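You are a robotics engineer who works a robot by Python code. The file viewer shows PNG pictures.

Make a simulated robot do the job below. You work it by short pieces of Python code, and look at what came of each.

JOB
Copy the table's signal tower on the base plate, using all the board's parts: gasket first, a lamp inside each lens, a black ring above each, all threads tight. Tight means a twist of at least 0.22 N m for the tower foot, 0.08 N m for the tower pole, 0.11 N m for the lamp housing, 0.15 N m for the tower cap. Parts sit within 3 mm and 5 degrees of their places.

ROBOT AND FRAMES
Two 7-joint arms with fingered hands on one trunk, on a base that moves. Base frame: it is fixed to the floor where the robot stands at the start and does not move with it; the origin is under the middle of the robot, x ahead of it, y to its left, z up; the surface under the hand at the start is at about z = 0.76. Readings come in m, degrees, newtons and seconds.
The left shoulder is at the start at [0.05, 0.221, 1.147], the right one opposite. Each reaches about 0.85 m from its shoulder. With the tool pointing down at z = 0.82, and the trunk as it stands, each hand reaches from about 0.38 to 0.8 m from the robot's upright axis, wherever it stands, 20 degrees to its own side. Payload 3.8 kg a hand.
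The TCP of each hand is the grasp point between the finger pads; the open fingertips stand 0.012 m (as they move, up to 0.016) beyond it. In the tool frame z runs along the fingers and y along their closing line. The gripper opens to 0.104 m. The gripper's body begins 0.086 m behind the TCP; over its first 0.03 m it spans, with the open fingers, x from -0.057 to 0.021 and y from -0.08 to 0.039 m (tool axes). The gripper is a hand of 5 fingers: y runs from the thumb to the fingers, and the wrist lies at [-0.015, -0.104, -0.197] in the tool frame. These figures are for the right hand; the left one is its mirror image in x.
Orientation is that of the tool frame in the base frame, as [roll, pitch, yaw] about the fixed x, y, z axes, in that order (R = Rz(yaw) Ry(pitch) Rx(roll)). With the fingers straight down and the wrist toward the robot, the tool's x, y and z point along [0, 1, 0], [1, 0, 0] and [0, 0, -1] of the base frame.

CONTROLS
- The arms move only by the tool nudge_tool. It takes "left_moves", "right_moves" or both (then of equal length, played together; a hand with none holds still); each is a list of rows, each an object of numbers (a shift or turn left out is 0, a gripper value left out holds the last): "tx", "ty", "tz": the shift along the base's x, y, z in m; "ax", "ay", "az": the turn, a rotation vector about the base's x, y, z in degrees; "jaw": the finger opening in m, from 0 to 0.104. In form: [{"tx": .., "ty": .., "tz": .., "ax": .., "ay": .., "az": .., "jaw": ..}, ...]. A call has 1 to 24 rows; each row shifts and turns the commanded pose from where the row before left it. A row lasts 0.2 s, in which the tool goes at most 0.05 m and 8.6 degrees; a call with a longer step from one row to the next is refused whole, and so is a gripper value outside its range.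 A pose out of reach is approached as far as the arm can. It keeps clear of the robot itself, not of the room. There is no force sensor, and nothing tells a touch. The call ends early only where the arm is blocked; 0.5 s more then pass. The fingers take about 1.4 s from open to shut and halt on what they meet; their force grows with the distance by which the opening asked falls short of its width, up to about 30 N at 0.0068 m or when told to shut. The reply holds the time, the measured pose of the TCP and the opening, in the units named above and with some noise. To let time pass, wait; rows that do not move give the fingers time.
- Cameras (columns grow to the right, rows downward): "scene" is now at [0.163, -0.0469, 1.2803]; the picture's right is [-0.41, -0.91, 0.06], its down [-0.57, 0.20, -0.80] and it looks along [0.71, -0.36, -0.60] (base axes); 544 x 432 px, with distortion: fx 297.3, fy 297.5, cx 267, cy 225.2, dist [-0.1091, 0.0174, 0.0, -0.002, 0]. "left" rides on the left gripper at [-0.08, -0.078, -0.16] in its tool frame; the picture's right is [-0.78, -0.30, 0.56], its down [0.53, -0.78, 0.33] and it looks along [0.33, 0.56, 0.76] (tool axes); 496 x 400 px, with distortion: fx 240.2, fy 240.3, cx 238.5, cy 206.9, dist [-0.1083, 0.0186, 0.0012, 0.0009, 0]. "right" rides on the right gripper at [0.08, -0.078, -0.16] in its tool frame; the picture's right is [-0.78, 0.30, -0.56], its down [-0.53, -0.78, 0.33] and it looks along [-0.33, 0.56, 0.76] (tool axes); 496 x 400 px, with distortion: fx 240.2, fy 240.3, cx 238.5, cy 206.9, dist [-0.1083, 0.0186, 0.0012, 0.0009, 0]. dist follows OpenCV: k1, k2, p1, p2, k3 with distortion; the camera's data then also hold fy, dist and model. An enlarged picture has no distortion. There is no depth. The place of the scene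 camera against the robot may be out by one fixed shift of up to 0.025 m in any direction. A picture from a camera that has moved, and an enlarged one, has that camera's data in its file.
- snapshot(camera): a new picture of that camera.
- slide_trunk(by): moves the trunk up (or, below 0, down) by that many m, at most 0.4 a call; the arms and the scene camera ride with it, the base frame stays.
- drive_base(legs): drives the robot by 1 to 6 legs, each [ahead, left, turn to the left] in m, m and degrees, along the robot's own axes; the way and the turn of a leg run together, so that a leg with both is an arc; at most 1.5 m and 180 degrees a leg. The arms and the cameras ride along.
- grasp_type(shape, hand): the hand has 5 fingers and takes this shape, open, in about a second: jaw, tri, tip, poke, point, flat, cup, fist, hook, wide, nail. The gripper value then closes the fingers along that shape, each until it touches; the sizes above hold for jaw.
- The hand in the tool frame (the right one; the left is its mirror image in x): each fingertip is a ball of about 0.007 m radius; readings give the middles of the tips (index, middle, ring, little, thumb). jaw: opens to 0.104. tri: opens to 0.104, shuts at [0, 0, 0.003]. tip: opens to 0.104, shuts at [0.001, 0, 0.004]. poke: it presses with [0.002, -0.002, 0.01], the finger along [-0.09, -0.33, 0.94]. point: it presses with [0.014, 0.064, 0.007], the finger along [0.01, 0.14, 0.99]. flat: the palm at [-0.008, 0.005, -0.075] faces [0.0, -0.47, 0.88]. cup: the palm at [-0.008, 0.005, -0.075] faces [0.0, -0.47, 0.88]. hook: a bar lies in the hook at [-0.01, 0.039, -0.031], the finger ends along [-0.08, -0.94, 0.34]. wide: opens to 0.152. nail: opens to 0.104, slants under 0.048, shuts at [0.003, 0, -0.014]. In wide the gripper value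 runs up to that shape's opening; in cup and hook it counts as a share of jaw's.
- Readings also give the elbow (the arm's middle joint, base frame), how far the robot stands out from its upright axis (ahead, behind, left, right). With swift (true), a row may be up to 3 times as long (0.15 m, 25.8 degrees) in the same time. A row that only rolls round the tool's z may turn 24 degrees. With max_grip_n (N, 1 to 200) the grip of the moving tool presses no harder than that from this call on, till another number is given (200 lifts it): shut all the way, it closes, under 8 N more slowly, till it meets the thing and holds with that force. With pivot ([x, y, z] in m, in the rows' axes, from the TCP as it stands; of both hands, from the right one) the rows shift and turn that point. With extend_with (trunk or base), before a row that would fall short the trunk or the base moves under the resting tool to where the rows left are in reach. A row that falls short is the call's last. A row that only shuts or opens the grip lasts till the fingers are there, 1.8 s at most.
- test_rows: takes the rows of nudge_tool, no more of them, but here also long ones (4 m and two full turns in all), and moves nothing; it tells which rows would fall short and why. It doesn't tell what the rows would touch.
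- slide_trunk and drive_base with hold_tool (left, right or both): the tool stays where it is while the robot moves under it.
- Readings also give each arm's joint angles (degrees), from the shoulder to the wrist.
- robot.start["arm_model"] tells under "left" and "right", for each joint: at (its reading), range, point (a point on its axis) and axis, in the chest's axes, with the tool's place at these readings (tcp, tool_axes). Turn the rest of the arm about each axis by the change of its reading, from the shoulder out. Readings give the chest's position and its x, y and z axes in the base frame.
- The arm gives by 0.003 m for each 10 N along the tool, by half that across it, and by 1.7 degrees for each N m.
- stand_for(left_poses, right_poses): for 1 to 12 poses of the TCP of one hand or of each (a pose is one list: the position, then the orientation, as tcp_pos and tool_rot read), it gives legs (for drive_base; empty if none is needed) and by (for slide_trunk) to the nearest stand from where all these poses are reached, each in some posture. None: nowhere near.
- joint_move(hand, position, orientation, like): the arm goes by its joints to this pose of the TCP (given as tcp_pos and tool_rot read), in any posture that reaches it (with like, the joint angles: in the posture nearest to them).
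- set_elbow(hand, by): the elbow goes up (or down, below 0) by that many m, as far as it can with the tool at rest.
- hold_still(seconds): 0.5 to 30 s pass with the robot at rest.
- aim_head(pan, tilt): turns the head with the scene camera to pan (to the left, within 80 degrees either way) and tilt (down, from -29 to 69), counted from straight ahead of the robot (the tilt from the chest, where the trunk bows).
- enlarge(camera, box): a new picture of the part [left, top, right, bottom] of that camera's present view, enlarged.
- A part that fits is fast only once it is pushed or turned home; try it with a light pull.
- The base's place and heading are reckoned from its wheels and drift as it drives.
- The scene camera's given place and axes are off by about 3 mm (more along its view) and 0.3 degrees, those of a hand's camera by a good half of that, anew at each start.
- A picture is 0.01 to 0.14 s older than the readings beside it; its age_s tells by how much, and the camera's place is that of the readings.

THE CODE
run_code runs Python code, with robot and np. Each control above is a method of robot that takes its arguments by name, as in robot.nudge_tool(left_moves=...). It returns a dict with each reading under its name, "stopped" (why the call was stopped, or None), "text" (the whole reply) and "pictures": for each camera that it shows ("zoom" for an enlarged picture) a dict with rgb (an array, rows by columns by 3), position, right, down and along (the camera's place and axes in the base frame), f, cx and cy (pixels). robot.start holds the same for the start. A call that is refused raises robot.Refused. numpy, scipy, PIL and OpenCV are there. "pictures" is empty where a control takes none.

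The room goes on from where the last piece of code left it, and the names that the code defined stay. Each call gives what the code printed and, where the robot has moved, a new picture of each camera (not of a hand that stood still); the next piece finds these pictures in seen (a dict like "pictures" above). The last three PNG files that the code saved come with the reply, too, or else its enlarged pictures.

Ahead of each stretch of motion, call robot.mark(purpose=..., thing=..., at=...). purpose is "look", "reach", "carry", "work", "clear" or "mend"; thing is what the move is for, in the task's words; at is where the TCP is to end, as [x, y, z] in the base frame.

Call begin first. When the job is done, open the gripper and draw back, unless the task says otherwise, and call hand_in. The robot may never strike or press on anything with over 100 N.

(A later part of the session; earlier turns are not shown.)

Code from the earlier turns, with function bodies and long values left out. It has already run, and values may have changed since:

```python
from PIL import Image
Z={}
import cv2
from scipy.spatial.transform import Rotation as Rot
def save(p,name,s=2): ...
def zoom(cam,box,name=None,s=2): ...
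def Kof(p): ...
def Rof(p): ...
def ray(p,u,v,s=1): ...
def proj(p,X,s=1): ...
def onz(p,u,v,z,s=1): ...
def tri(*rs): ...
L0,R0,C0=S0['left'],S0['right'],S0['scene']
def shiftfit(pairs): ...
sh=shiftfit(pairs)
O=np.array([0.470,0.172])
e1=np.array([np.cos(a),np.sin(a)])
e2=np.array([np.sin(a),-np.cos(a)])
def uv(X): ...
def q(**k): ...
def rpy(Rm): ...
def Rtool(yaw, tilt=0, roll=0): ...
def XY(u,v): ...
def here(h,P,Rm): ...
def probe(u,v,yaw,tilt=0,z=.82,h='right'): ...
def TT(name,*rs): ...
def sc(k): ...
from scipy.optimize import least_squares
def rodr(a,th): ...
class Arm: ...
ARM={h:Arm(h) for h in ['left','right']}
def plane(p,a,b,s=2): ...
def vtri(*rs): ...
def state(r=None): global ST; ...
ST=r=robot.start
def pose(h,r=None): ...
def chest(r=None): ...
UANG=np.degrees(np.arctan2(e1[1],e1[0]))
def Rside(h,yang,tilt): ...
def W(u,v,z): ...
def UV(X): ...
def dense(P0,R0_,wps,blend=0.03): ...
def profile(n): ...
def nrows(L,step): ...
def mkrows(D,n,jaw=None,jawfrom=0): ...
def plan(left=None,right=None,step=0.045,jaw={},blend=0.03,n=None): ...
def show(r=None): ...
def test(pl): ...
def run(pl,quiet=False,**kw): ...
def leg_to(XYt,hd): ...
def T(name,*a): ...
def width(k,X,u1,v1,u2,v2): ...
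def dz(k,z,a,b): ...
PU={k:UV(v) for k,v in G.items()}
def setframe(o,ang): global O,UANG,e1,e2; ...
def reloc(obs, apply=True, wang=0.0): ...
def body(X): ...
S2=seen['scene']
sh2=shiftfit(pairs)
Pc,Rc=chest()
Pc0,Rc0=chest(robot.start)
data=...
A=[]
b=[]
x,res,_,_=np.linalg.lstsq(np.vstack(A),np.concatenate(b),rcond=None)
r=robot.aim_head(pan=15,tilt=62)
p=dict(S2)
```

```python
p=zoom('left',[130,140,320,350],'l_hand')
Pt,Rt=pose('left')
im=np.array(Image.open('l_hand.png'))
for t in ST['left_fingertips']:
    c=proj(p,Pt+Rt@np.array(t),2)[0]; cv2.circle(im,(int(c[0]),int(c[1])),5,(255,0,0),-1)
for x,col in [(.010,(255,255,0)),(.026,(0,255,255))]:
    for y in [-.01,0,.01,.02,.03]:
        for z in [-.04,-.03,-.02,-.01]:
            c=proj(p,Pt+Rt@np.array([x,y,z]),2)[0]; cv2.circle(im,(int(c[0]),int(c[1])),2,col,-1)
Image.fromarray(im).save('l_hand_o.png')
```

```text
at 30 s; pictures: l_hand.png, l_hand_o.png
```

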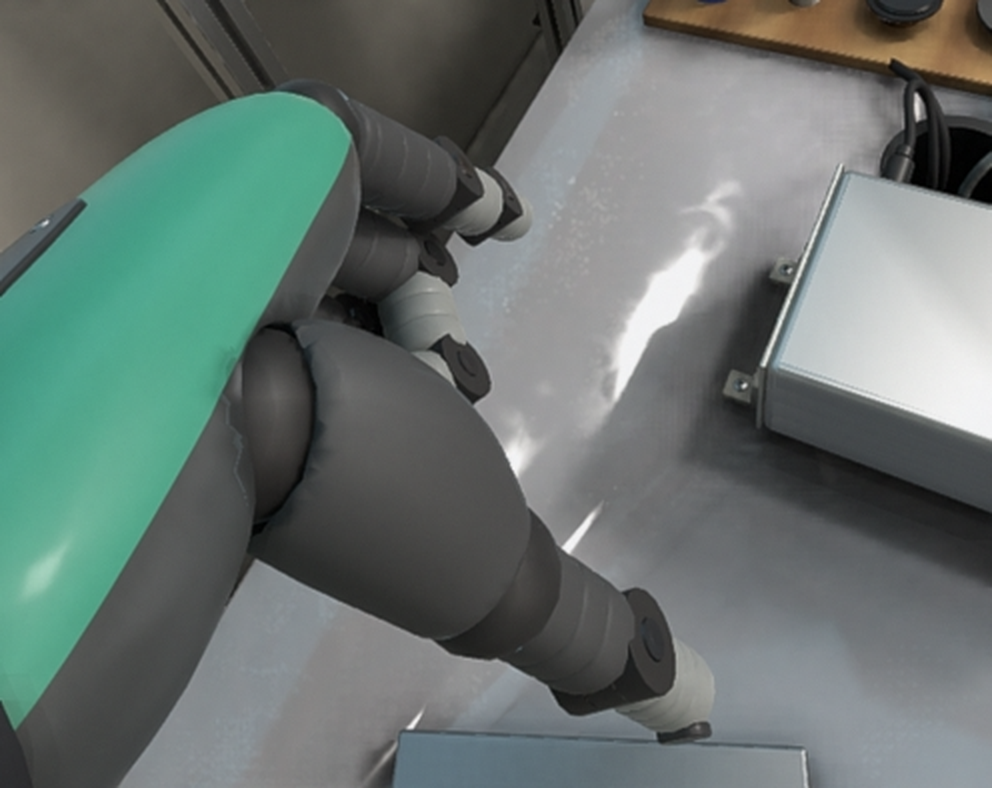

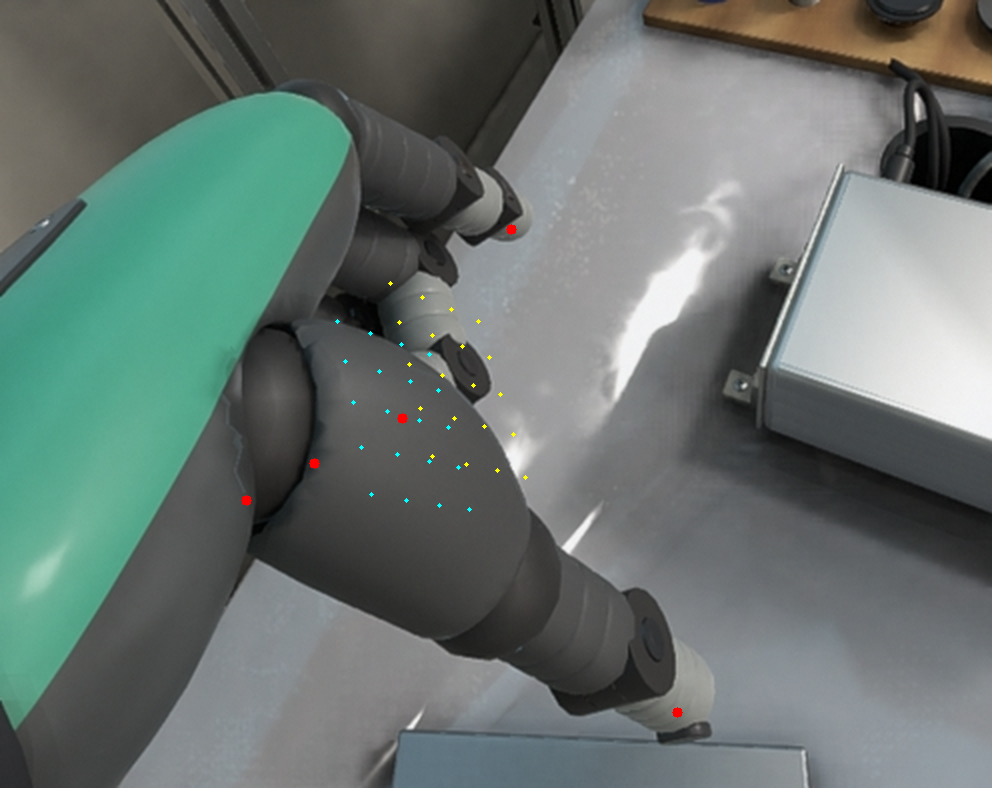

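```python
robot.mark(purpose='reach',thing='gasket',at=list(W(.682,.227,.785)))
Rg=Rside('left',UANG+40,28)
pl=plan(left=[(W(.54,.19,.90),Rg),(W(.622,.203,.845),Rg)],jaw={'left':.07},blend=.05)
t=test(pl); print(t)
if t.startswith('every'):
    run(pl)
    b=UV(np.r_[ST['robot x, y, heading'][:2],0])
    r=robot.drive_base(legs=[leg_to(XY(b[0]+.04,b[1]+.02),ST['robot x, y, heading'][2])]); state(r); show()
```

```text
every row is in reach
left fingertips at the last pose, as now bent (base frame): [[0.938, -0.333, 0.843], [0.874, -0.309, 0.883], [0.869, -0.292, 0.883], [0.866, -0.279, 0.884], [0.822, -0.346, 0.844]]
left uvz [0.6178 0.2019 0.8447] rot [-179.9, 27.8, 96.5] gap 0.0673 q [117.6, 47.4, -47.6, 50.0, 36.3, -78.9, 71.6] elbow [0.1917 0.0813 0.873 ]
right uvz [-0.1542  0.819   0.8649] rot [179.9, -0.1, 24.8] gap 0.1036 q [86.7, 122.9, -28.2, 126.2, 112.8, -67.6, 18.2] elbow [-0.5513  0.674   0.9706]
t 32.2 base uv [-0.3431  0.2469] hd -65.1 chest [0.1037, 0.0496, 0.8877] pitch 31.1 trunk [0.0, 0.456] out [0.82, 0.388, 0.602, 0.548] stopped None
left uvz [0.6581 0.2217 0.8458] rot [180.0, 28.0, 96.5] gap 0.0674 q [117.4, 47.5, -47.6, 50.3, 36.3, -78.8, 71.8] elbow [0.2327 0.0988 0.872 ]
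right uvz [-0.116   0.8381  0.8647] rot [179.9, -0.1, 24.7] gap 0.1036 q [86.7, 122.9, -28.2, 126.2, 112.8, -67.6, 18.2] elbow [-0.5101  0.6912  0.9727]
t 33.8 base uv [-0.3044  0.2658] hd -65.2 chest [0.1269, 0.0124, 0.8873] pitch 31.1 trunk [0.002, 0.458] out [0.82, 0.361, 0.602, 0.548] stopped None
at 34 s; pictures: scene, right, left
```

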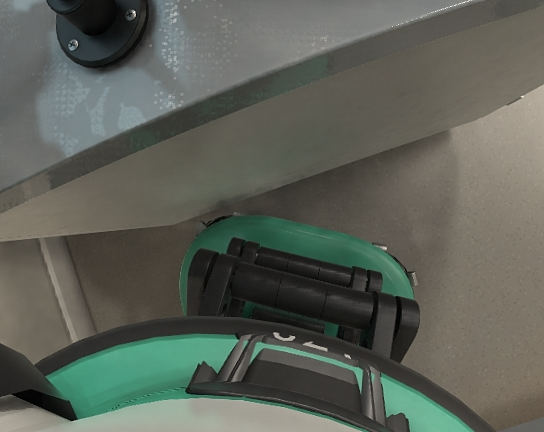

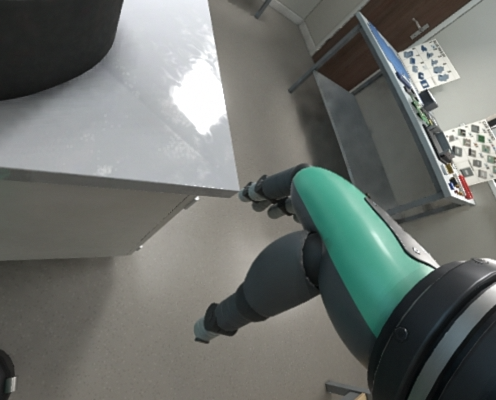

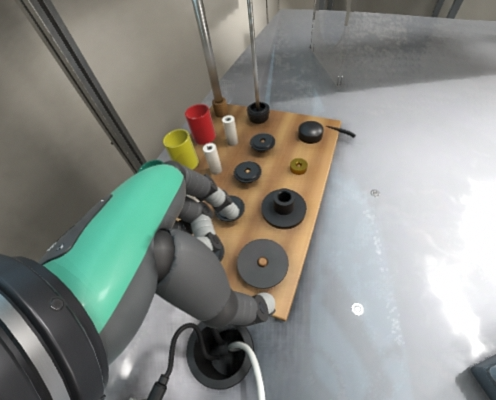

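```python
zoom('left',[222,175,322,295],'l3_g')
zoom('left',[155,85,345,235],'l3_b')
zoom('scene',[170,190,270,250],'s_gap')
```

```text
at 34 s; pictures: l3_g.png, l3_b.png, s_gap.png
```

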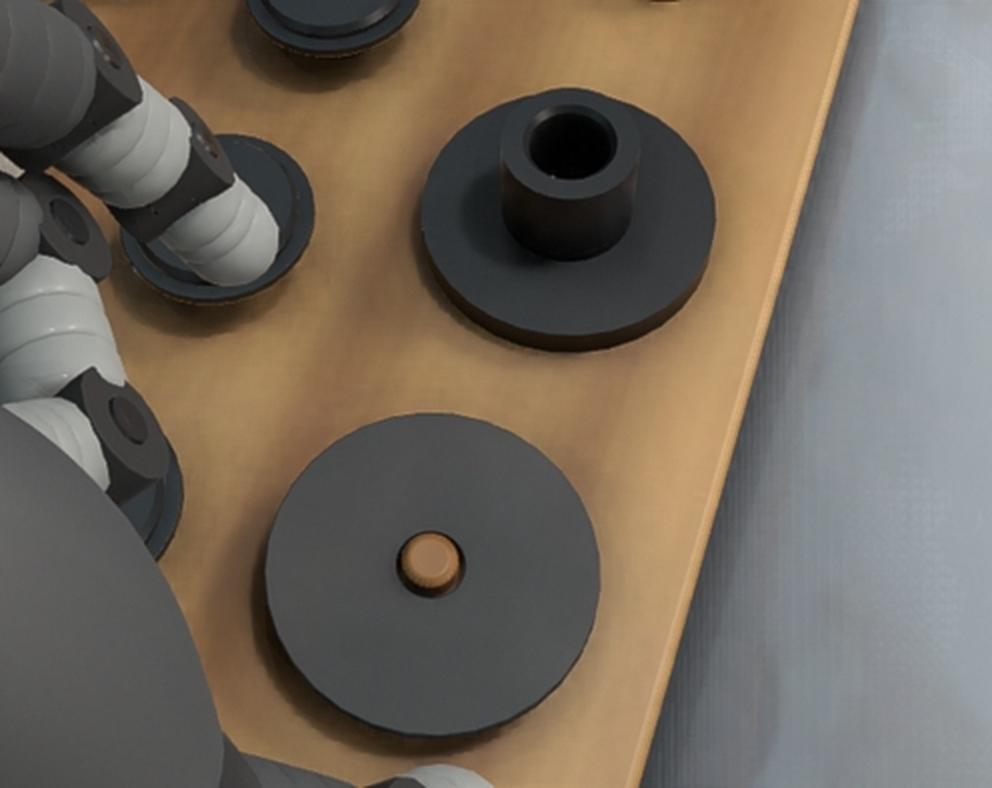

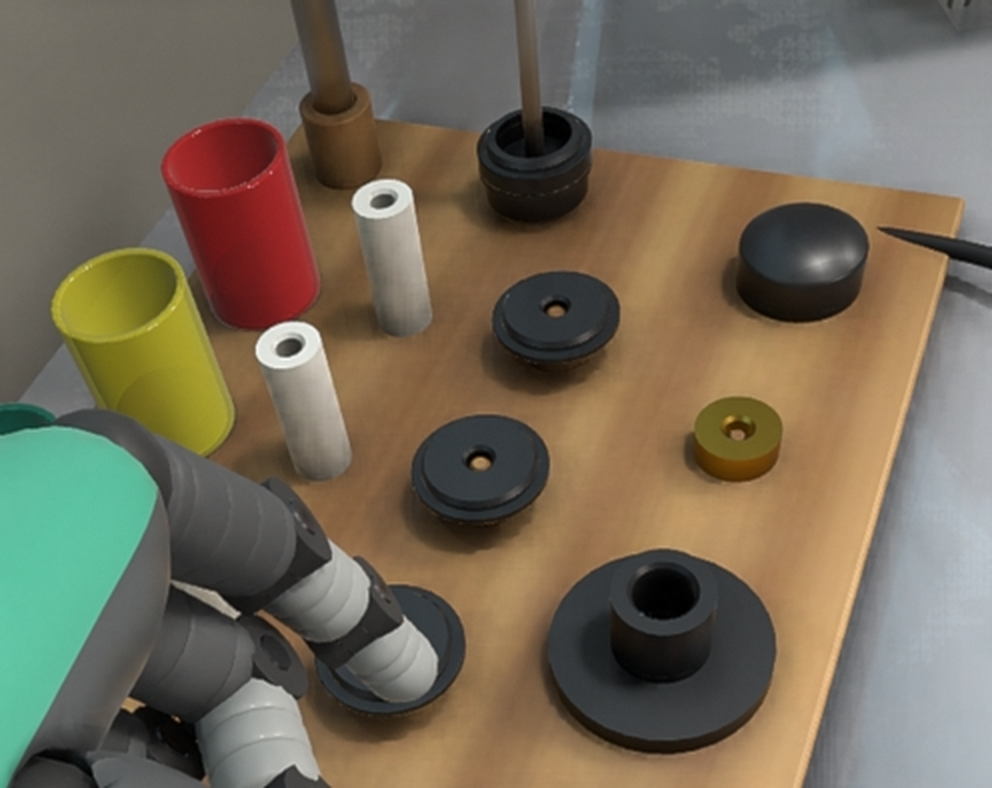

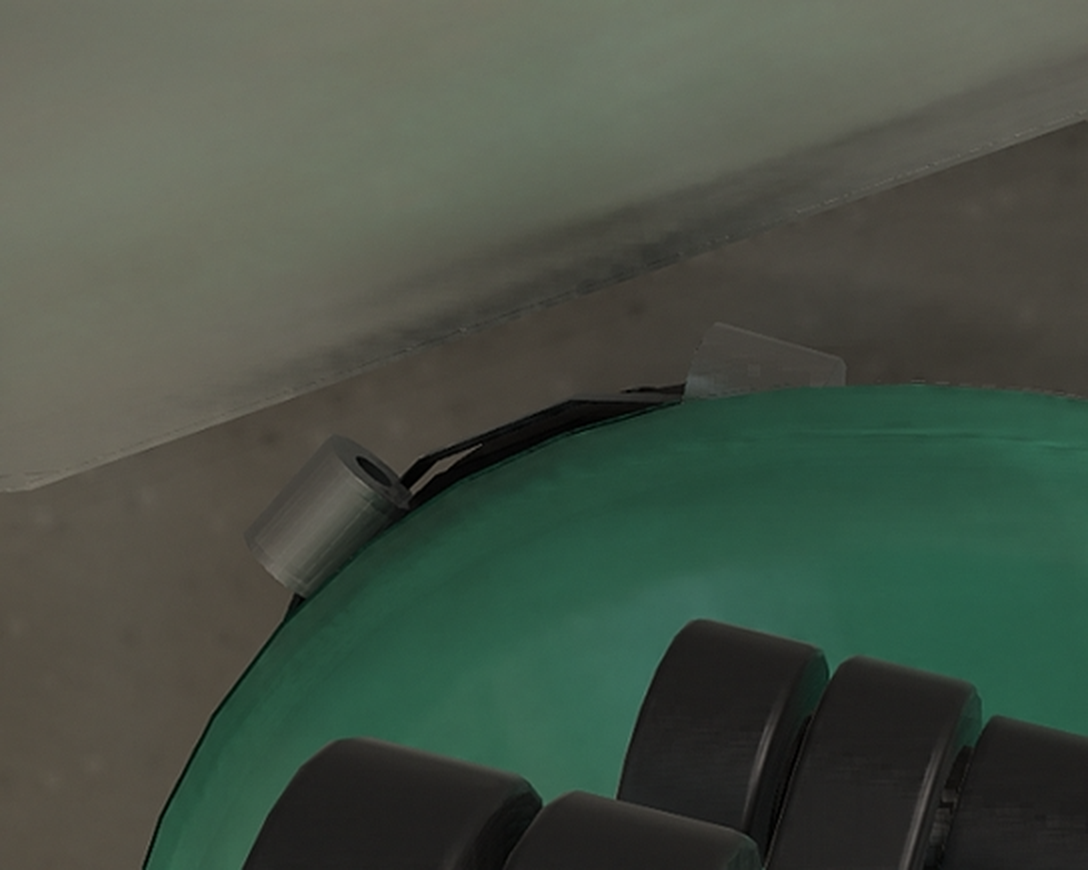

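```python
from scipy.ndimage import map_coordinates,gaussian_filter
def circ(X,r,ang,n=(0,0,1)):
    n=np.array(n,float);n/=np.linalg.norm(n);a_=np.cross([0,1,0],n);a_/=np.linalg.norm(a_);b_=np.cross(n,a_)
    return np.array(X)+r*(np.outer(np.cos(ang),a_)+np.outer(np.sin(ang),b_))
def edges(p,X,r,ang,win=4,n=(0,0,1),pol=0,sig=.7):
    img=gaussian_filter(p['rgb'].astype(float),(sig,sig,0))
    c=proj(p,circ(X,r,ang,n)); tg=proj(p,circ(X,r,ang+1e-3,n))-c; tg/=np.linalg.norm(tg,axis=1)[:,None]
    nn=np.c_[tg[:,1],-tg[:,0]]; cc=proj(p,X)[0]; nn*=np.sign(((c-cc)*nn).sum(1))[:,None]
    t=np.arange(-win,win+.01,.25); S=c[:,None,:]+nn[:,None,:]*t[None,:,None]
    V=np.stack([map_coordinates(img[...,k],[S[...,1],S[...,0]],order=1,mode='nearest') for k in range(3)],-1)
    D=(V[:,4:]-V[:,:-4]); g=np.linalg.norm(D,axis=2) if pol==0 else np.maximum(pol*D.sum(2)/1.7,0); tt=t[2:-2]
    i=g.argmax(1); out=[];w=[]
    for k,j in enumerate(i):
        lo,hi=max(j-3,0),min(j+4,len(tt)); ww=np.maximum(g[k,lo:hi]-.6*g[k,j],0)+1e-9; out.append(c[k]+nn[k]*(ww@tt[lo:hi])/ww.sum())
        ok=(0<j<len(tt)-1) and 1<c[k,0]<img.shape[1]-2 and 1<c[k,1]<img.shape[0]-2
        w.append(g[k,j] if ok else 0)
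    return np.array(out),np.array(w)
def camang(p,X): d=np.array(p['position'])-X; return np.arctan2(d[1],d[0])
def circfit(p,X,r,arc=(-180,180),fixr=False,wins=(6,3,2),pol=0,thr=6,n=(0,0,1),verbose=True):
    # arc in degrees from the side that faces the camera; z stays fixed
    p=Z[p] if isinstance(p,str) else p
    X=np.array(X,float); n=np.array(n,float)
    for win in wins:
        arcs=arc if isinstance(arc[0],(list,tuple)) else [arc]
        ang=camang(p,X)+np.radians(np.concatenate([np.arange(a_,b_,4.) for a_,b_ in arcs]))
        E,w=edges(p,X,r,ang,win,n,pol); E=E[w>thr]
        if len(E)<6: print('few edges',len(E)); return X,r
        Rm=Rof(p); Dn=np.array([ray(p,*e)[1] for e in E]) if 'dist' in p else (np.c_[(E[:,0]-p['cx'])/p['f'],(E[:,1]-p['cy'])/p['f'],np.ones(len(E))]@Rm.T)
        Q=p['position']+Dn*(((X-p['position'])@n)/(Dn@n))[:,None]
        def mk(x): return np.r_[x[:2],X[2]-((x[:2]-X[:2])@n[:2])/n[2]]
        f=lambda x:(np.linalg.norm(Q-mk(x),axis=1)-(r if fixr else x[2]))*1000
        s=least_squares(f,np.r_[X[:2],r],loss='cauchy',f_scale=.15,x_scale=.001); X=mk(s.x); r=r if fixr else s.x[2]
    if verbose: print('circle',UV(X),'dia %.2f'%(r*2000),'n',len(E),'mad %.2f'%np.median(abs(s.fun)))
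    return X,r
def overlay(p,circles=(),pts=(),name='ov.png',s=2,lines=()):
    p=Z[p] if isinstance(p,str) else p
    im=np.array(Image.fromarray(p['rgb']).resize((p['rgb'].shape[1]*s,p['rgb'].shape[0]*s),Image.LANCZOS))
    for c in circles:
        for q_ in proj(p,circ(c[0],c[1],np.linspace(0,2*np.pi,48,endpoint=False),c[2] if len(c)>2 else (0,0,1)),s):
            if np.isfinite(q_).all() and abs(q_).max()<5000: cv2.circle(im,(int(q_[0]*16),int(q_[1]*16)),14,(255,0,255),-1,cv2.LINE_AA,4)
    for X in pts:
        q_=proj(p,X,s)[0]
        if abs(q_).max()<5000: cv2.drawMarker(im,(int(round(q_[0])),int(round(q_[1]))),(0,255,255),cv2.MARKER_CROSS,9,1)
    for A_,B_ in lines:
        q_=proj(p,np.linspace(A_,B_,25),s)
        for k in q_:
            if abs(k).max()<5000: cv2.circle(im,(int(k[0]*16),int(k[1]*16)),14,(255,128,0),-1,cv2.LINE_AA,4)
    Image.fromarray(im).save(name)
k='l3_b'
reloc([(k,665,592,'foot'),(k,480,456,'ring3'),(k,556,304,'ring4'),(k,289,346,'lamp3'),(k,383,199,'lamp4'),(k,117,294,'yellow'),(k,223,155,'red'),(k,738,427,'brass'),('l3_g',431,558,'gasketpeg')])
for z in [.781,.783]:
    print(z); Xg,rg=circfit('l3_g',onz(Z['l3_g'],432,566,z,2),.0275,arc=(50,310))
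    circfit('l3_g',onz(Z['l3_g'],432,566,z,2),.0055,arc=(-100,100),wins=(3,2))
Xf,rf=circfit('l3_g',onz(Z['l3_g'],568,206,.779,2),.0275,arc=[(80,150),(210,280)])
overlay('l3_g',[(Xg,rg),(Xf,rf),(Xg-[0,0,.002],rg),(Xf-[0,0,.007],rf)],[W(*PU['gasketpeg'])])
```

```text
base uv [-0.3044  0.2658] -> [-0.3004  0.2695] dang -0.21 res mm [0.6 0.2 0.6 0.3 0.2 0.3 0.6 0.3 0.8]
0.781
circle [0.6813 0.2271 0.781 ] dia 54.19 n 64 mad 0.05
circle [0.6813 0.2272 0.781 ] dia 11.32 n 46 mad 0.03
0.783
circle [0.6807 0.2275 0.783 ] dia 53.74 n 64 mad 0.05
circle [0.6806 0.2276 0.783 ] dia 11.23 n 47 mad 0.03
circle [0.7556 0.2273 0.779 ] dia 53.75 n 35 mad 0.05
at 34 s; pictures: ov.png
```

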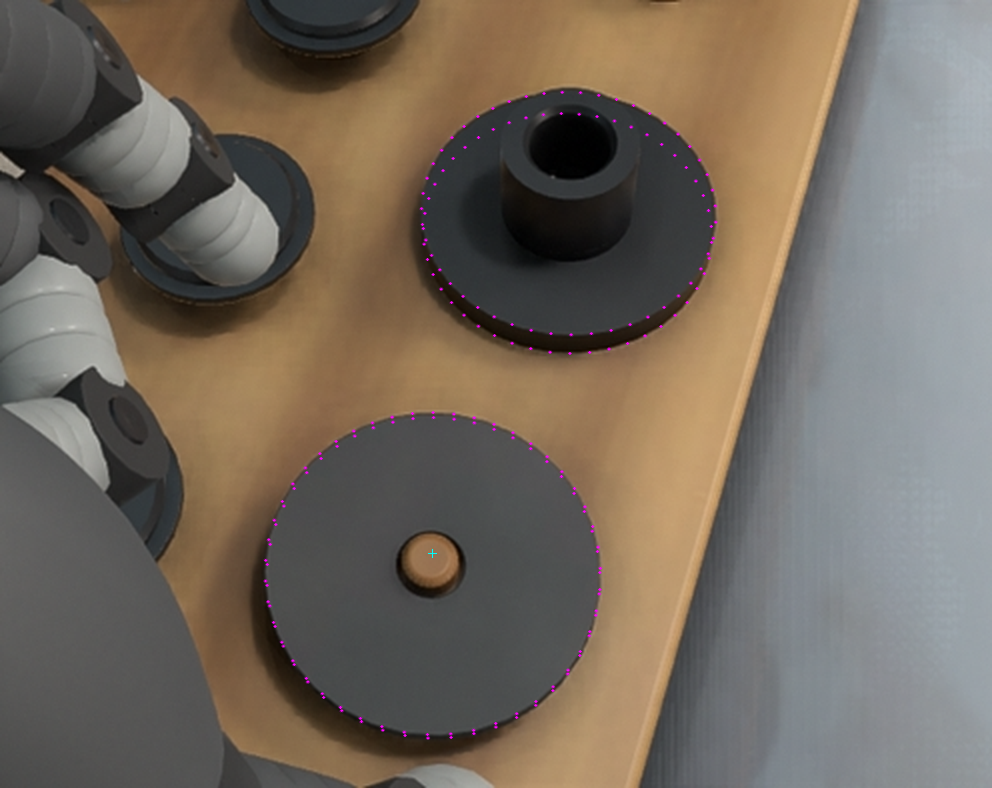

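```python
p=zoom('left',[195,175,305,335],'l3_t')
def tips(h): P_,R_=pose(h); return np.array([P_+R_@np.array(t) for t in ST[h+'_fingertips']])
tp=tips('left'); print(ST['left_fingertips'],ST['left_finger_gap'])
cs=[(X,.007,(X-p['position'])/np.linalg.norm(X-p['position'])) for X in tp[[0,4]]]
p1=zoom('left',[208,188,252,228],'t1');p2=zoom('left',[243,283,287,323],'t2')
overlay('t1',cs,tp[[0,4]],'t1o.png');overlay('t2',cs,tp[[0,4]],'t2o.png'); print(p1['f'],p2['f'])
```

```text
[[0.0001, 0.0424, 0.0033], [0.0092, -0.004, -0.0471], [0.0245, -0.0065, -0.0548], [0.0365, -0.0076, -0.0622], [-0.0001, -0.0425, 0.0016]] 0.0674
2365.8 2231.9
at 34 s; pictures: t2.png, t1o.png, t2o.png
```

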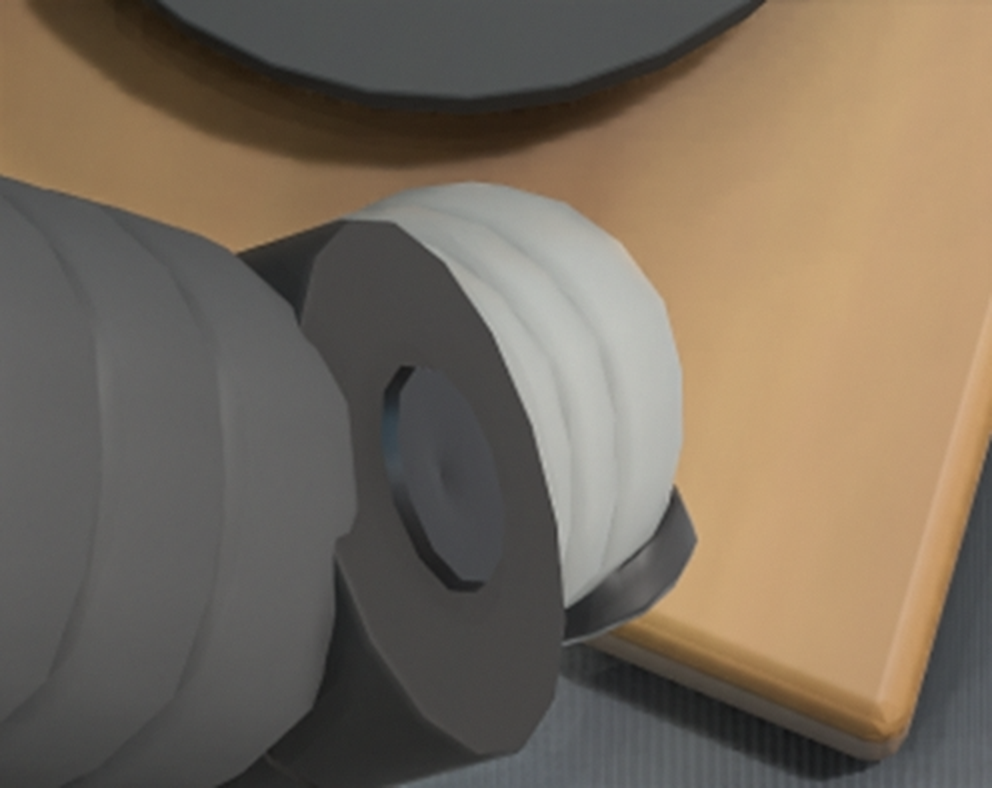

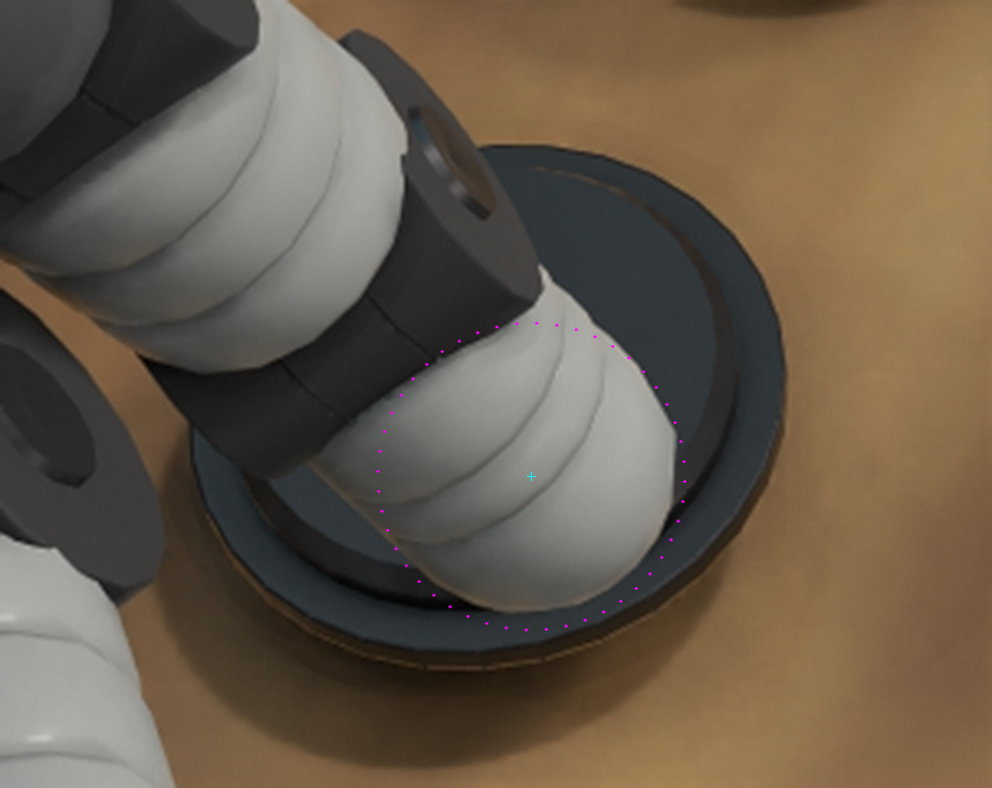

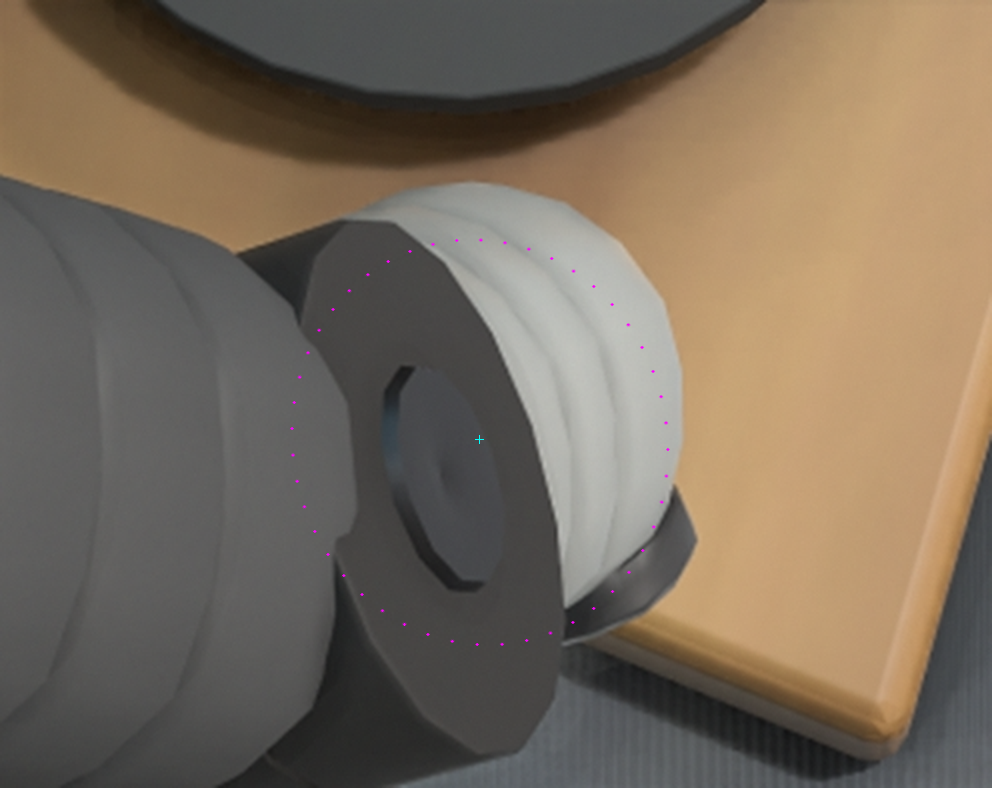

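```python
CAMC={'left':np.array([.0003,.0011,0]),'right':np.zeros(3),'scene':np.zeros(3)}
CAMR={'left':np.zeros(3),'right':np.zeros(3),'scene':np.zeros(3)}
SSH=np.zeros(3)
def fixcam(p,cam):
    p=dict(p); p['cam']=cam; p['raw']=(np.array(p['position']),Rof(p)); R_=Rof(p)
    p['position']=p['position']+R_@CAMC[cam]+(SSH if cam=='scene' else 0)
    R_=R_@Rot.from_rotvec(CAMR[cam]).as_matrix(); p['right'],p['down'],p['along']=R_.T
    p['ST']=ST; p['frame']=(O.copy(),UANG); return p
def zoom(cam,box,name=None,s=2):
    p=fixcam(robot.enlarge(camera=cam,box=[int(round(b)) for b in box])['pictures']['zoom'],cam)
    if name: save(p,name+'.png',s); Z[name]=p
    return p
LAST={}
def snap(cam,name=None):
    p=fixcam(robot.snapshot(camera=cam)['pictures'][cam],cam); LAST[cam]=p
    if name: save(p,name+'.png'); Z[name]=p
    return p
def zoomat(cam,X,half,name=None,sv=True):
    p=snap(cam); X=np.array(X); c=proj(p,X)[0]; d=np.linalg.norm(X-p['position']); hp=max(half/d*p['f'],20)
    H,Wd=p['rgb'].shape[:2]; hx=hp*1.24; 
    box=[max(0,c[0]-hx),max(0,c[1]-hp),min(Wd,c[0]+hx),min(H,c[1]+hp)]
    p=zoom(cam,box)
    if name:
        Z[name]=p
        if sv: save(p,name+'.png')
    return p
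p=zoomat('left',Xg,.04,'g_a',sv=False)
Xg,rg=circfit(p,np.r_[Xg[:2],.782],.027,arc=(50,310))
Pg=np.r_[Xg[:2],.7815]-Rg@np.array([0,0,.0025])
print(UV(Pg)); print(test(plan(left=[(Pg+[0,0,.02],Rg),(Pg,Rg)])))
run(plan(left=[(Pg+[0,0,.02],Rg)],step=.02))
p=zoomat('left',Xg,.045,'g_b',sv=False)
Xg2,rg2=circfit(p,Xg,.027,arc=[(40,100),(170,300)])
print(tri(ray(Z['g_a'],*proj(Z['g_a'],Xg)[0]),ray(p,*proj(p,Xg2)[0])), 'z from size',p['position'][2]-(p['position'][2]-.782)*rg/rg2)
overlay(p,[(Xg2,rg2)],tips('left')[[0,4]])
```

```text
circle [0.68  0.228 0.782] dia 53.79 n 62 mad 0.05
[0.6792 0.2271 0.7837]
every row is in reach
left fingertips at the last pose, as now bent (base frame): [[0.955, -0.385, 0.78], [0.906, -0.358, 0.82], [0.901, -0.341, 0.82], [0.898, -0.328, 0.821], [0.87, -0.393, 0.781]]
left uvz [0.6807 0.2255 0.8039] rot [180.0, 28.0, 96.5] gap 0.0674 q [114.4, 45.1, -47.3, 45.2, 35.1, -73.0, 71.9] elbow [0.2359 0.1094 0.8598]
right uvz [-0.1098  0.8411  0.8644] rot [179.9, -0.1, 24.7] gap 0.1036 q [86.7, 122.9, -28.2, 126.2, 112.8, -67.6, 18.2] elbow [-0.5045  0.6957  0.9727]
t 35.8 base uv [-0.3005  0.2695] hd -65.2 chest [0.1269, 0.0123, 0.8873] pitch 31.1 trunk [0.002, 0.458] out [0.838, 0.362, 0.607, 0.548] stopped None
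circle [0.6786 0.2273 0.782 ] dia 54.28 n 32 mad 0.06
(array([ 0.9046, -0.3887,  0.8007]), [0.5, 0.5]) z from size 0.7838163397345299
at 36 s; pictures: scene, left, ov.png
```

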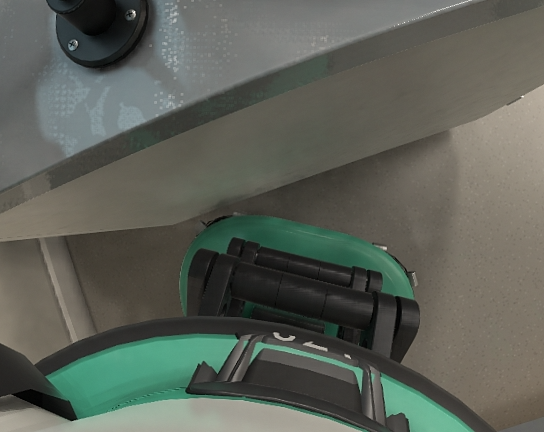

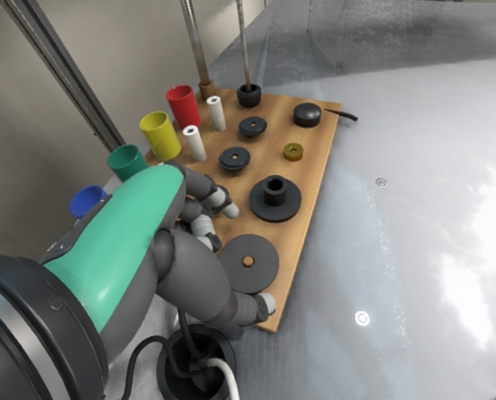

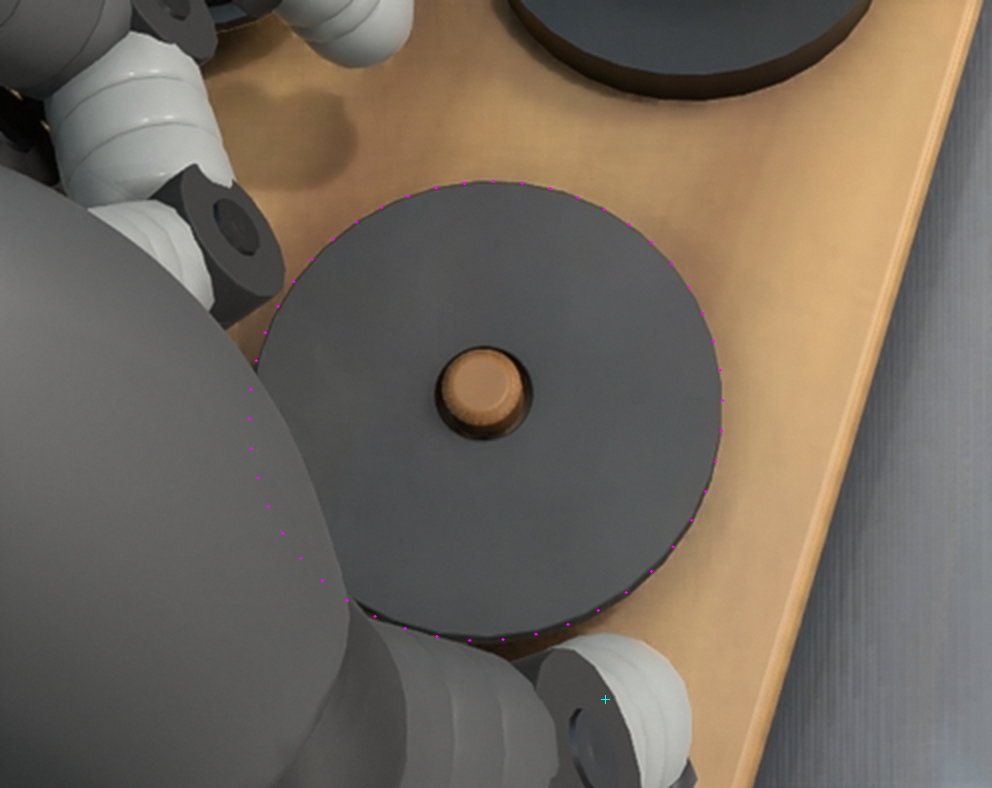

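```python
Xg=(Xg+Xg2)/2
Pg=np.r_[Xg[:2],.7815]-Rg@np.array([0,0,.0025])
run(plan(left=[(Pg,Rg)],step=.01),quiet=True)
def grip(h,jaw,N=None):
    kw={h+'_moves':[dict(jaw=float(jaw))]}
    if N: kw['max_grip_n']=N
    r=robot.nudge_tool(**kw); state(r); print(h,'gap',r[h+'_finger_gap'],'tips',np.array(r[h+'_fingertips'])[[0,1,4]].tolist(),r['stopped']); return r
print(UV(pose('left')[0]),[UV(t) for t in tips('left')[[0,4]]])
grip('left',0,8)
p=zoomat('left',Xg,.045,'g_c')
Xh,rh=circfit(p,Xg,.027,arc=[(60,130),(190,260)],fixr=True)
```

```text
[0.6781 0.2267 0.7822] [array([0.7114, 0.2005, 0.7792]), array([0.6462, 0.2548, 0.7808])]
left gap 0.05 tips [[-0.0001, 0.0316, 0.0034], [0.0092, -0.004, -0.0471], [0.0004, -0.0319, 0.0035]] None
circle [0.6802 0.2277 0.782 ] dia 54.00 n 26 mad 0.05
at 38 s; pictures: scene, left, g_c.png
```

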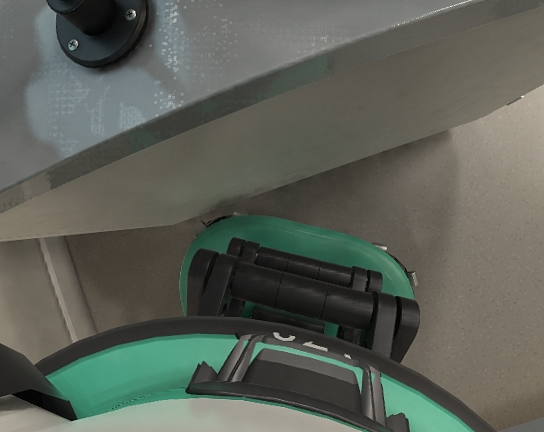

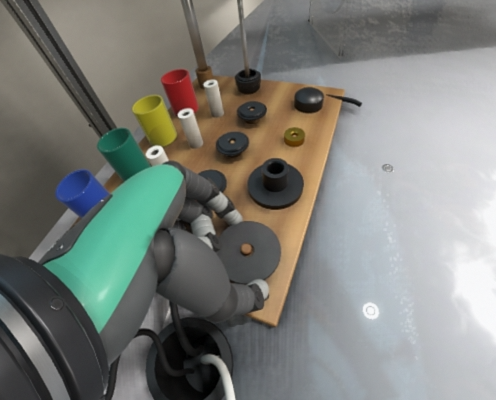

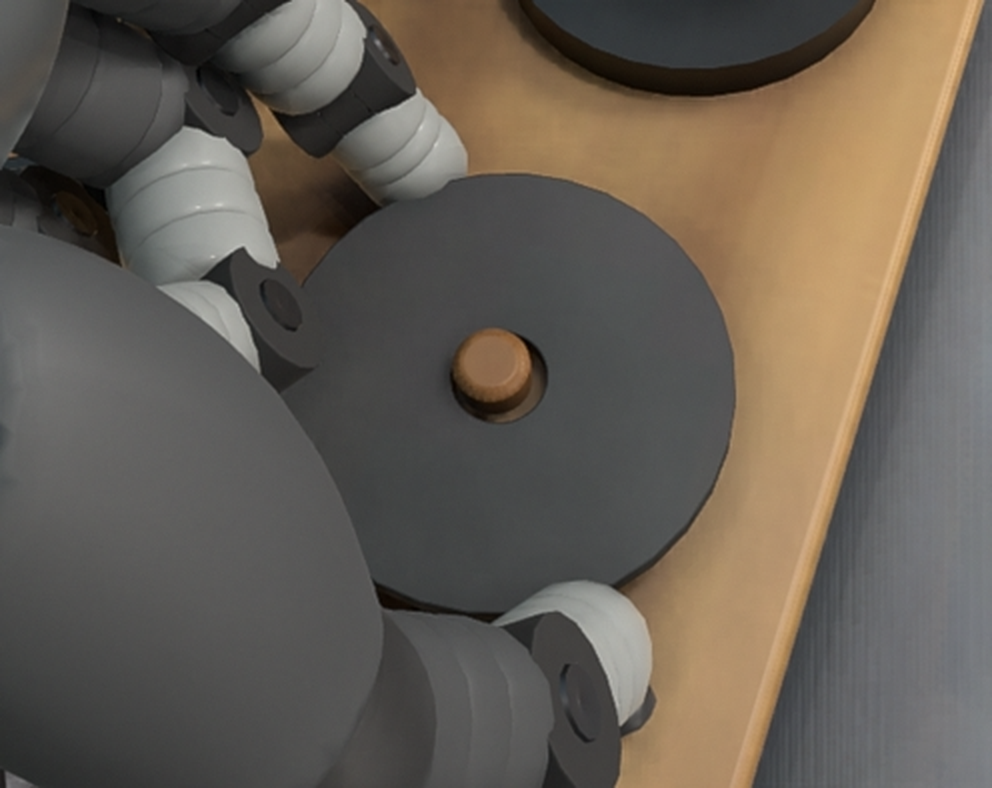

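```python
robot.mark(purpose='carry',thing='gasket',at=list(W(.244,.186,.79)))
P,Rm=pose('left')
def simq(h,rows,q=None,every=1):
    P,Rm=pose(h); q=np.array(ST[h+'_joint angles']) if q is None else q; Pc,Rc=chest(); out=[]
    p0,r0=ARM[h].fk(q); off=P-(Pc+Rc@p0)
    for i,r in enumerate(rows):
        P=P+[r['tx'],r['ty'],r['tz']]; Rm=Rot.from_rotvec([r['ax'],r['ay'],r['az']],degrees=True).as_matrix()@Rm
        q,e=ARM[h].ik(Rc.T@(P-off-Pc),Rc.T@Rm,q,margin=0); _,_,PP,_=ARM[h].fk(q,True)
        if i%every==0 or i==len(rows)-1: print(i,UV(P).round(3),q.round(0),'el',UV(Pc+Rc@PP[3]).round(3),'wr',UV(Pc+Rc@PP[5]).round(3),'e %.4f'%e)
    return q
run(plan(left=[(P+[0,0,.02],Rg)],step=.007),quiet=True)
Rp=Rside('left',UANG-45,28)
pl=plan(left=[(W(.58,.19,.875),Rside('left',UANG+30,28)),(W(.37,.15,.875),Rside('left',UANG-20,28)),(W(.244,.186,.815),Rp)],blend=.06)
print(test(pl)); simq('left',pl['left_moves'],every=2)
p=zoomat('left',pose('left')[0],.045,'g_d')
Xh,rh=circfit(p,Xh+[0,0,.02],.027,arc=[(60,130),(190,260)],fixr=True)
```

```text
every row is in reach
left fingertips at the last pose, as now bent (base frame): [[0.577, -0.143, 0.811], [0.607, -0.104, 0.862], [0.624, -0.098, 0.86], [0.636, -0.095, 0.859], [0.566, -0.083, 0.812]]
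0 [0.663 0.222 0.813] [112.  49. -45.  54.  37. -77.  72.] el [0.234 0.09  0.854] wr [0.516 0.204 0.982] e 0.0000
2 [0.601 0.198 0.859] [108.  62. -40.  73.  46. -85.  70.] el [0.212 0.029 0.853] wr [0.457 0.163 1.028] e 0.0001
4 [0.53  0.181 0.875] [ 99.  77. -33.  89.  65. -83.  62.] el [ 0.169 -0.035  0.859] wr [0.399 0.112 1.043] e 0.0001
6 [0.466 0.168 0.875] [ 90.  94. -31.  97.  90. -72.  49.] el [ 0.108 -0.087  0.892] wr [0.357 0.067 1.043] e 0.0001
8 [0.401 0.156 0.875] [ 93. 108. -40. 103. 113. -66.  29.] el [ 0.051 -0.111  0.921] wr [0.323 0.029 1.043] e 0.0001
10 [0.329 0.162 0.856] [101. 116. -50. 111. 128. -66.  12.] el [ 0.008 -0.124  0.922] wr [0.288 0.018 1.024] e 0.0000
12 [0.26  0.182 0.822] [107. 122. -59. 122. 136. -67.  -0.] el [-0.023 -0.13   0.914] wr [0.253 0.032 0.991] e 0.0000
13 [0.244 0.186 0.815] [108. 123. -61. 125. 137. -67.  -3.] el [-0.029 -0.131  0.912] wr [0.246 0.036 0.983] e 0.0000
few edges 4
at 39 s; pictures: scene, left, g_d.png
```

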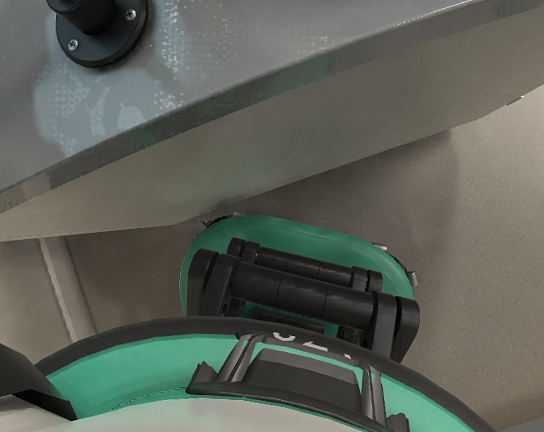

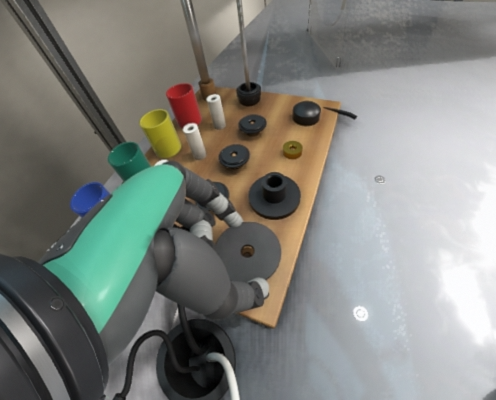

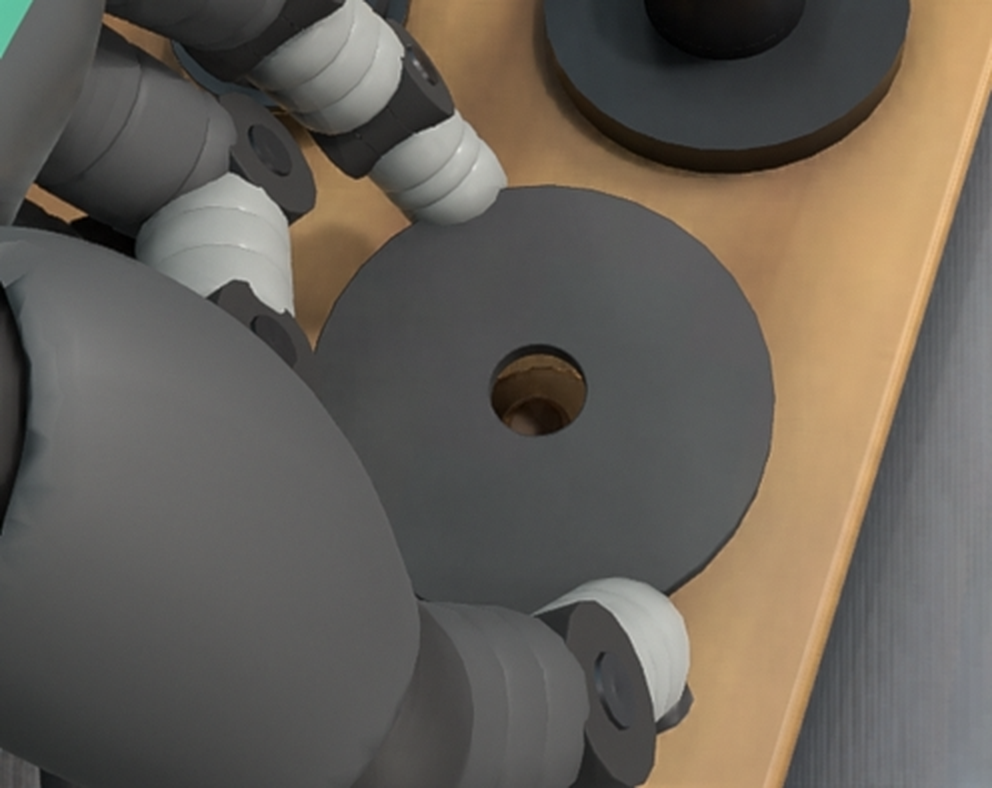

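```python
def axisfit(pics,X,n,feats,wins=(8,4,2,2),thr=6,prior=None,verbose=True):
    # feats: (height along the axis, radius, arcs[, polarity]); fits X (3) and tilt (2) to the edges in all pictures
    X=np.array(X,float);n=np.array(n,float);n/=np.linalg.norm(n); X0=X.copy(); n0=n.copy()
    pics=[Z[p] if isinstance(p,str) else p for p in pics]
    for win in wins:
        obs=[]
        for ip,p in enumerate(pics):
            for f in (feats[ip] if isinstance(feats,dict) else feats):
                arcs=f[2] if isinstance(f[2][0],(list,tuple)) else [f[2]]
                ang=camang(p,X)+np.radians(np.concatenate([np.arange(a_,b_,5.) for a_,b_ in arcs]))
                E,w=edges(p,X+n*f[0],f[1],ang,win,n,f[3] if len(f)>3 else 0); m=w>thr
                if m.sum(): obs.append((p,f,ang[m],E[m]))
        def res(x):
            nn=np.r_[x[3:5],1.];nn/=np.linalg.norm(nn);out=[]
            for p,f,ang,E in obs:
                c=proj(p,circ(x[:3]+nn*f[0],f[1],ang,nn));tg=proj(p,circ(x[:3]+nn*f[0],f[1],ang+1e-3,nn))-c;tg/=np.linalg.norm(tg,axis=1)[:,None]
                out.append((E-c)[:,0]*tg[:,1]-(E-c)[:,1]*tg[:,0])
            if prior: out.append(np.r_[(x[:3]-X0)/np.array(prior[0]),(x[3:5]-n0[:2]/n0[2])/np.radians(prior[1])]*.5)
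            return np.concatenate(out)
        s=least_squares(res,np.r_[X,n[:2]/n[2]],loss='soft_l1',f_scale=.4,x_scale=[.001]*3+[.02]*2); X=s.x[:3]; n=np.r_[s.x[3:],1.]; n/=np.linalg.norm(n)
    if verbose: print('axisfit',UV(X),'tilt(u,v) deg',np.degrees([n[:2]@e1,n[:2]@e2]).round(1),'n',len(s.fun),'mad px %.2f'%np.median(abs(s.fun)))
    return X,n
def intool(h,X,n=None,st=None):
    P,Rm=pose(h,st); return (Rm.T@(X-P),None if n is None else Rm.T@n)
ft=[(0,.027,[(55,175),(225,255)]),(0,.0056,(-180,180))]
for k,c,z in [('g_c',(499,377),.782),('g_d',(538,390),.80)]:
    X_,n_=axisfit([k],onz(Z[k],*c,z,2),(0,0,1),ft,prior=(.01,15)); print(intool('left',X_,n_,Z[k]['ST']), Z[k]['ST']['left_finger_gap'],Z[k]['ST']['left_fingertips'][0],Z[k]['ST']['left_fingertips'][4])
overlay('g_d',[(X_,.027,n_),(X_,.0056,n_)],tips('left')[[0,4]])
```

```text
axisfit [0.6805 0.2277 0.7814] tilt(u,v) deg [-0.3  1.7] n 93 mad px 0.28
(array([-0.0016,  0.0012,  0.0018]), array([-0.4861, -0.0231, -0.8736])) 0.05 [-0.0001, 0.0316, 0.0034] [0.0004, -0.0319, 0.0035]
axisfit [0.6778 0.2313 0.8028] tilt(u,v) deg [0.6 2.7] n 105 mad px 0.22
(array([-0.0036, -0.0017,  0.0022]), array([-0.506 , -0.0227, -0.8622])) 0.0446 [0.0009, 0.0302, 0.0041] [0.0006, -0.0315, 0.0028]
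at 39 s; pictures: ov.png
```

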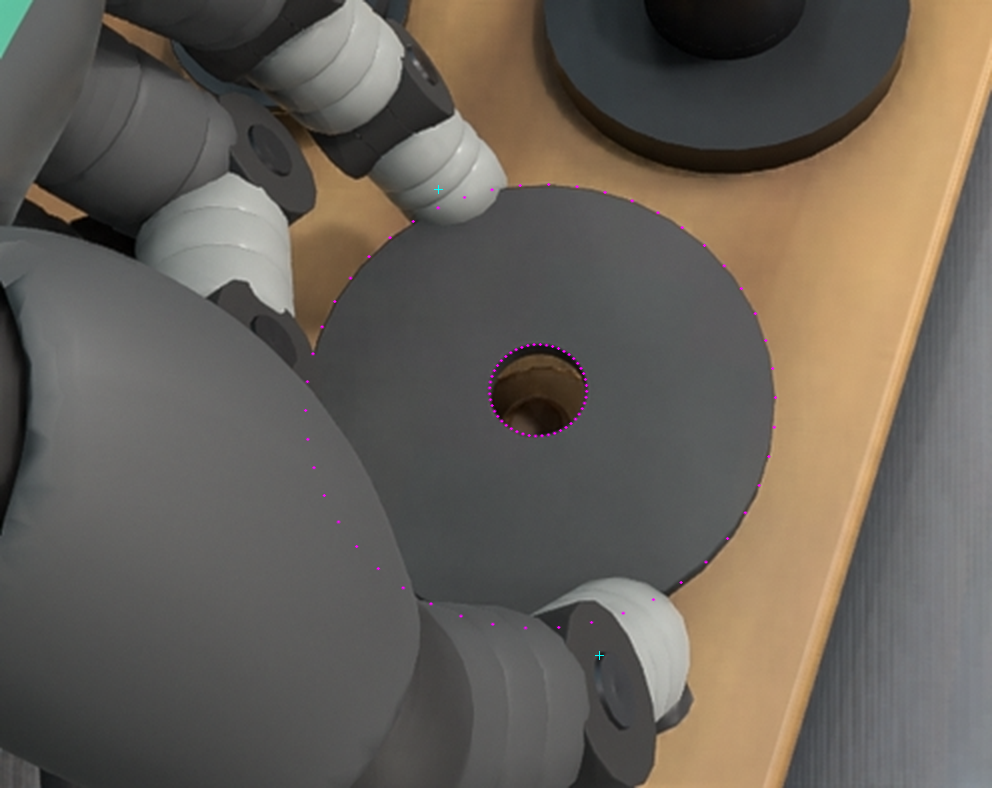

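```python
r=robot.hold_still(seconds=0.6); state(r); print(r['left_finger_gap'],r['left_fingertips'])
p=zoomat('left',pose('left')[0],.045,'g_e')
X_,n_=axisfit(['g_e'],X_,n_,ft,prior=(.01,15)); print(intool('left',X_,n_))
```

```text
0.0446 [[0.0009, 0.0302, 0.0041], [0.0087, -0.003, -0.0588], [0.0251, -0.0046, -0.065], [0.0372, -0.0054, -0.0705], [0.0006, -0.0315, 0.0028]]
axisfit [0.6779 0.2316 0.8026] tilt(u,v) deg [0.6 2.7] n 105 mad px 0.22
(array([-0.0036, -0.0018,  0.0022]), array([-0.5063, -0.0228, -0.8621]))
at 40 s; pictures: scene, g_e.png
```

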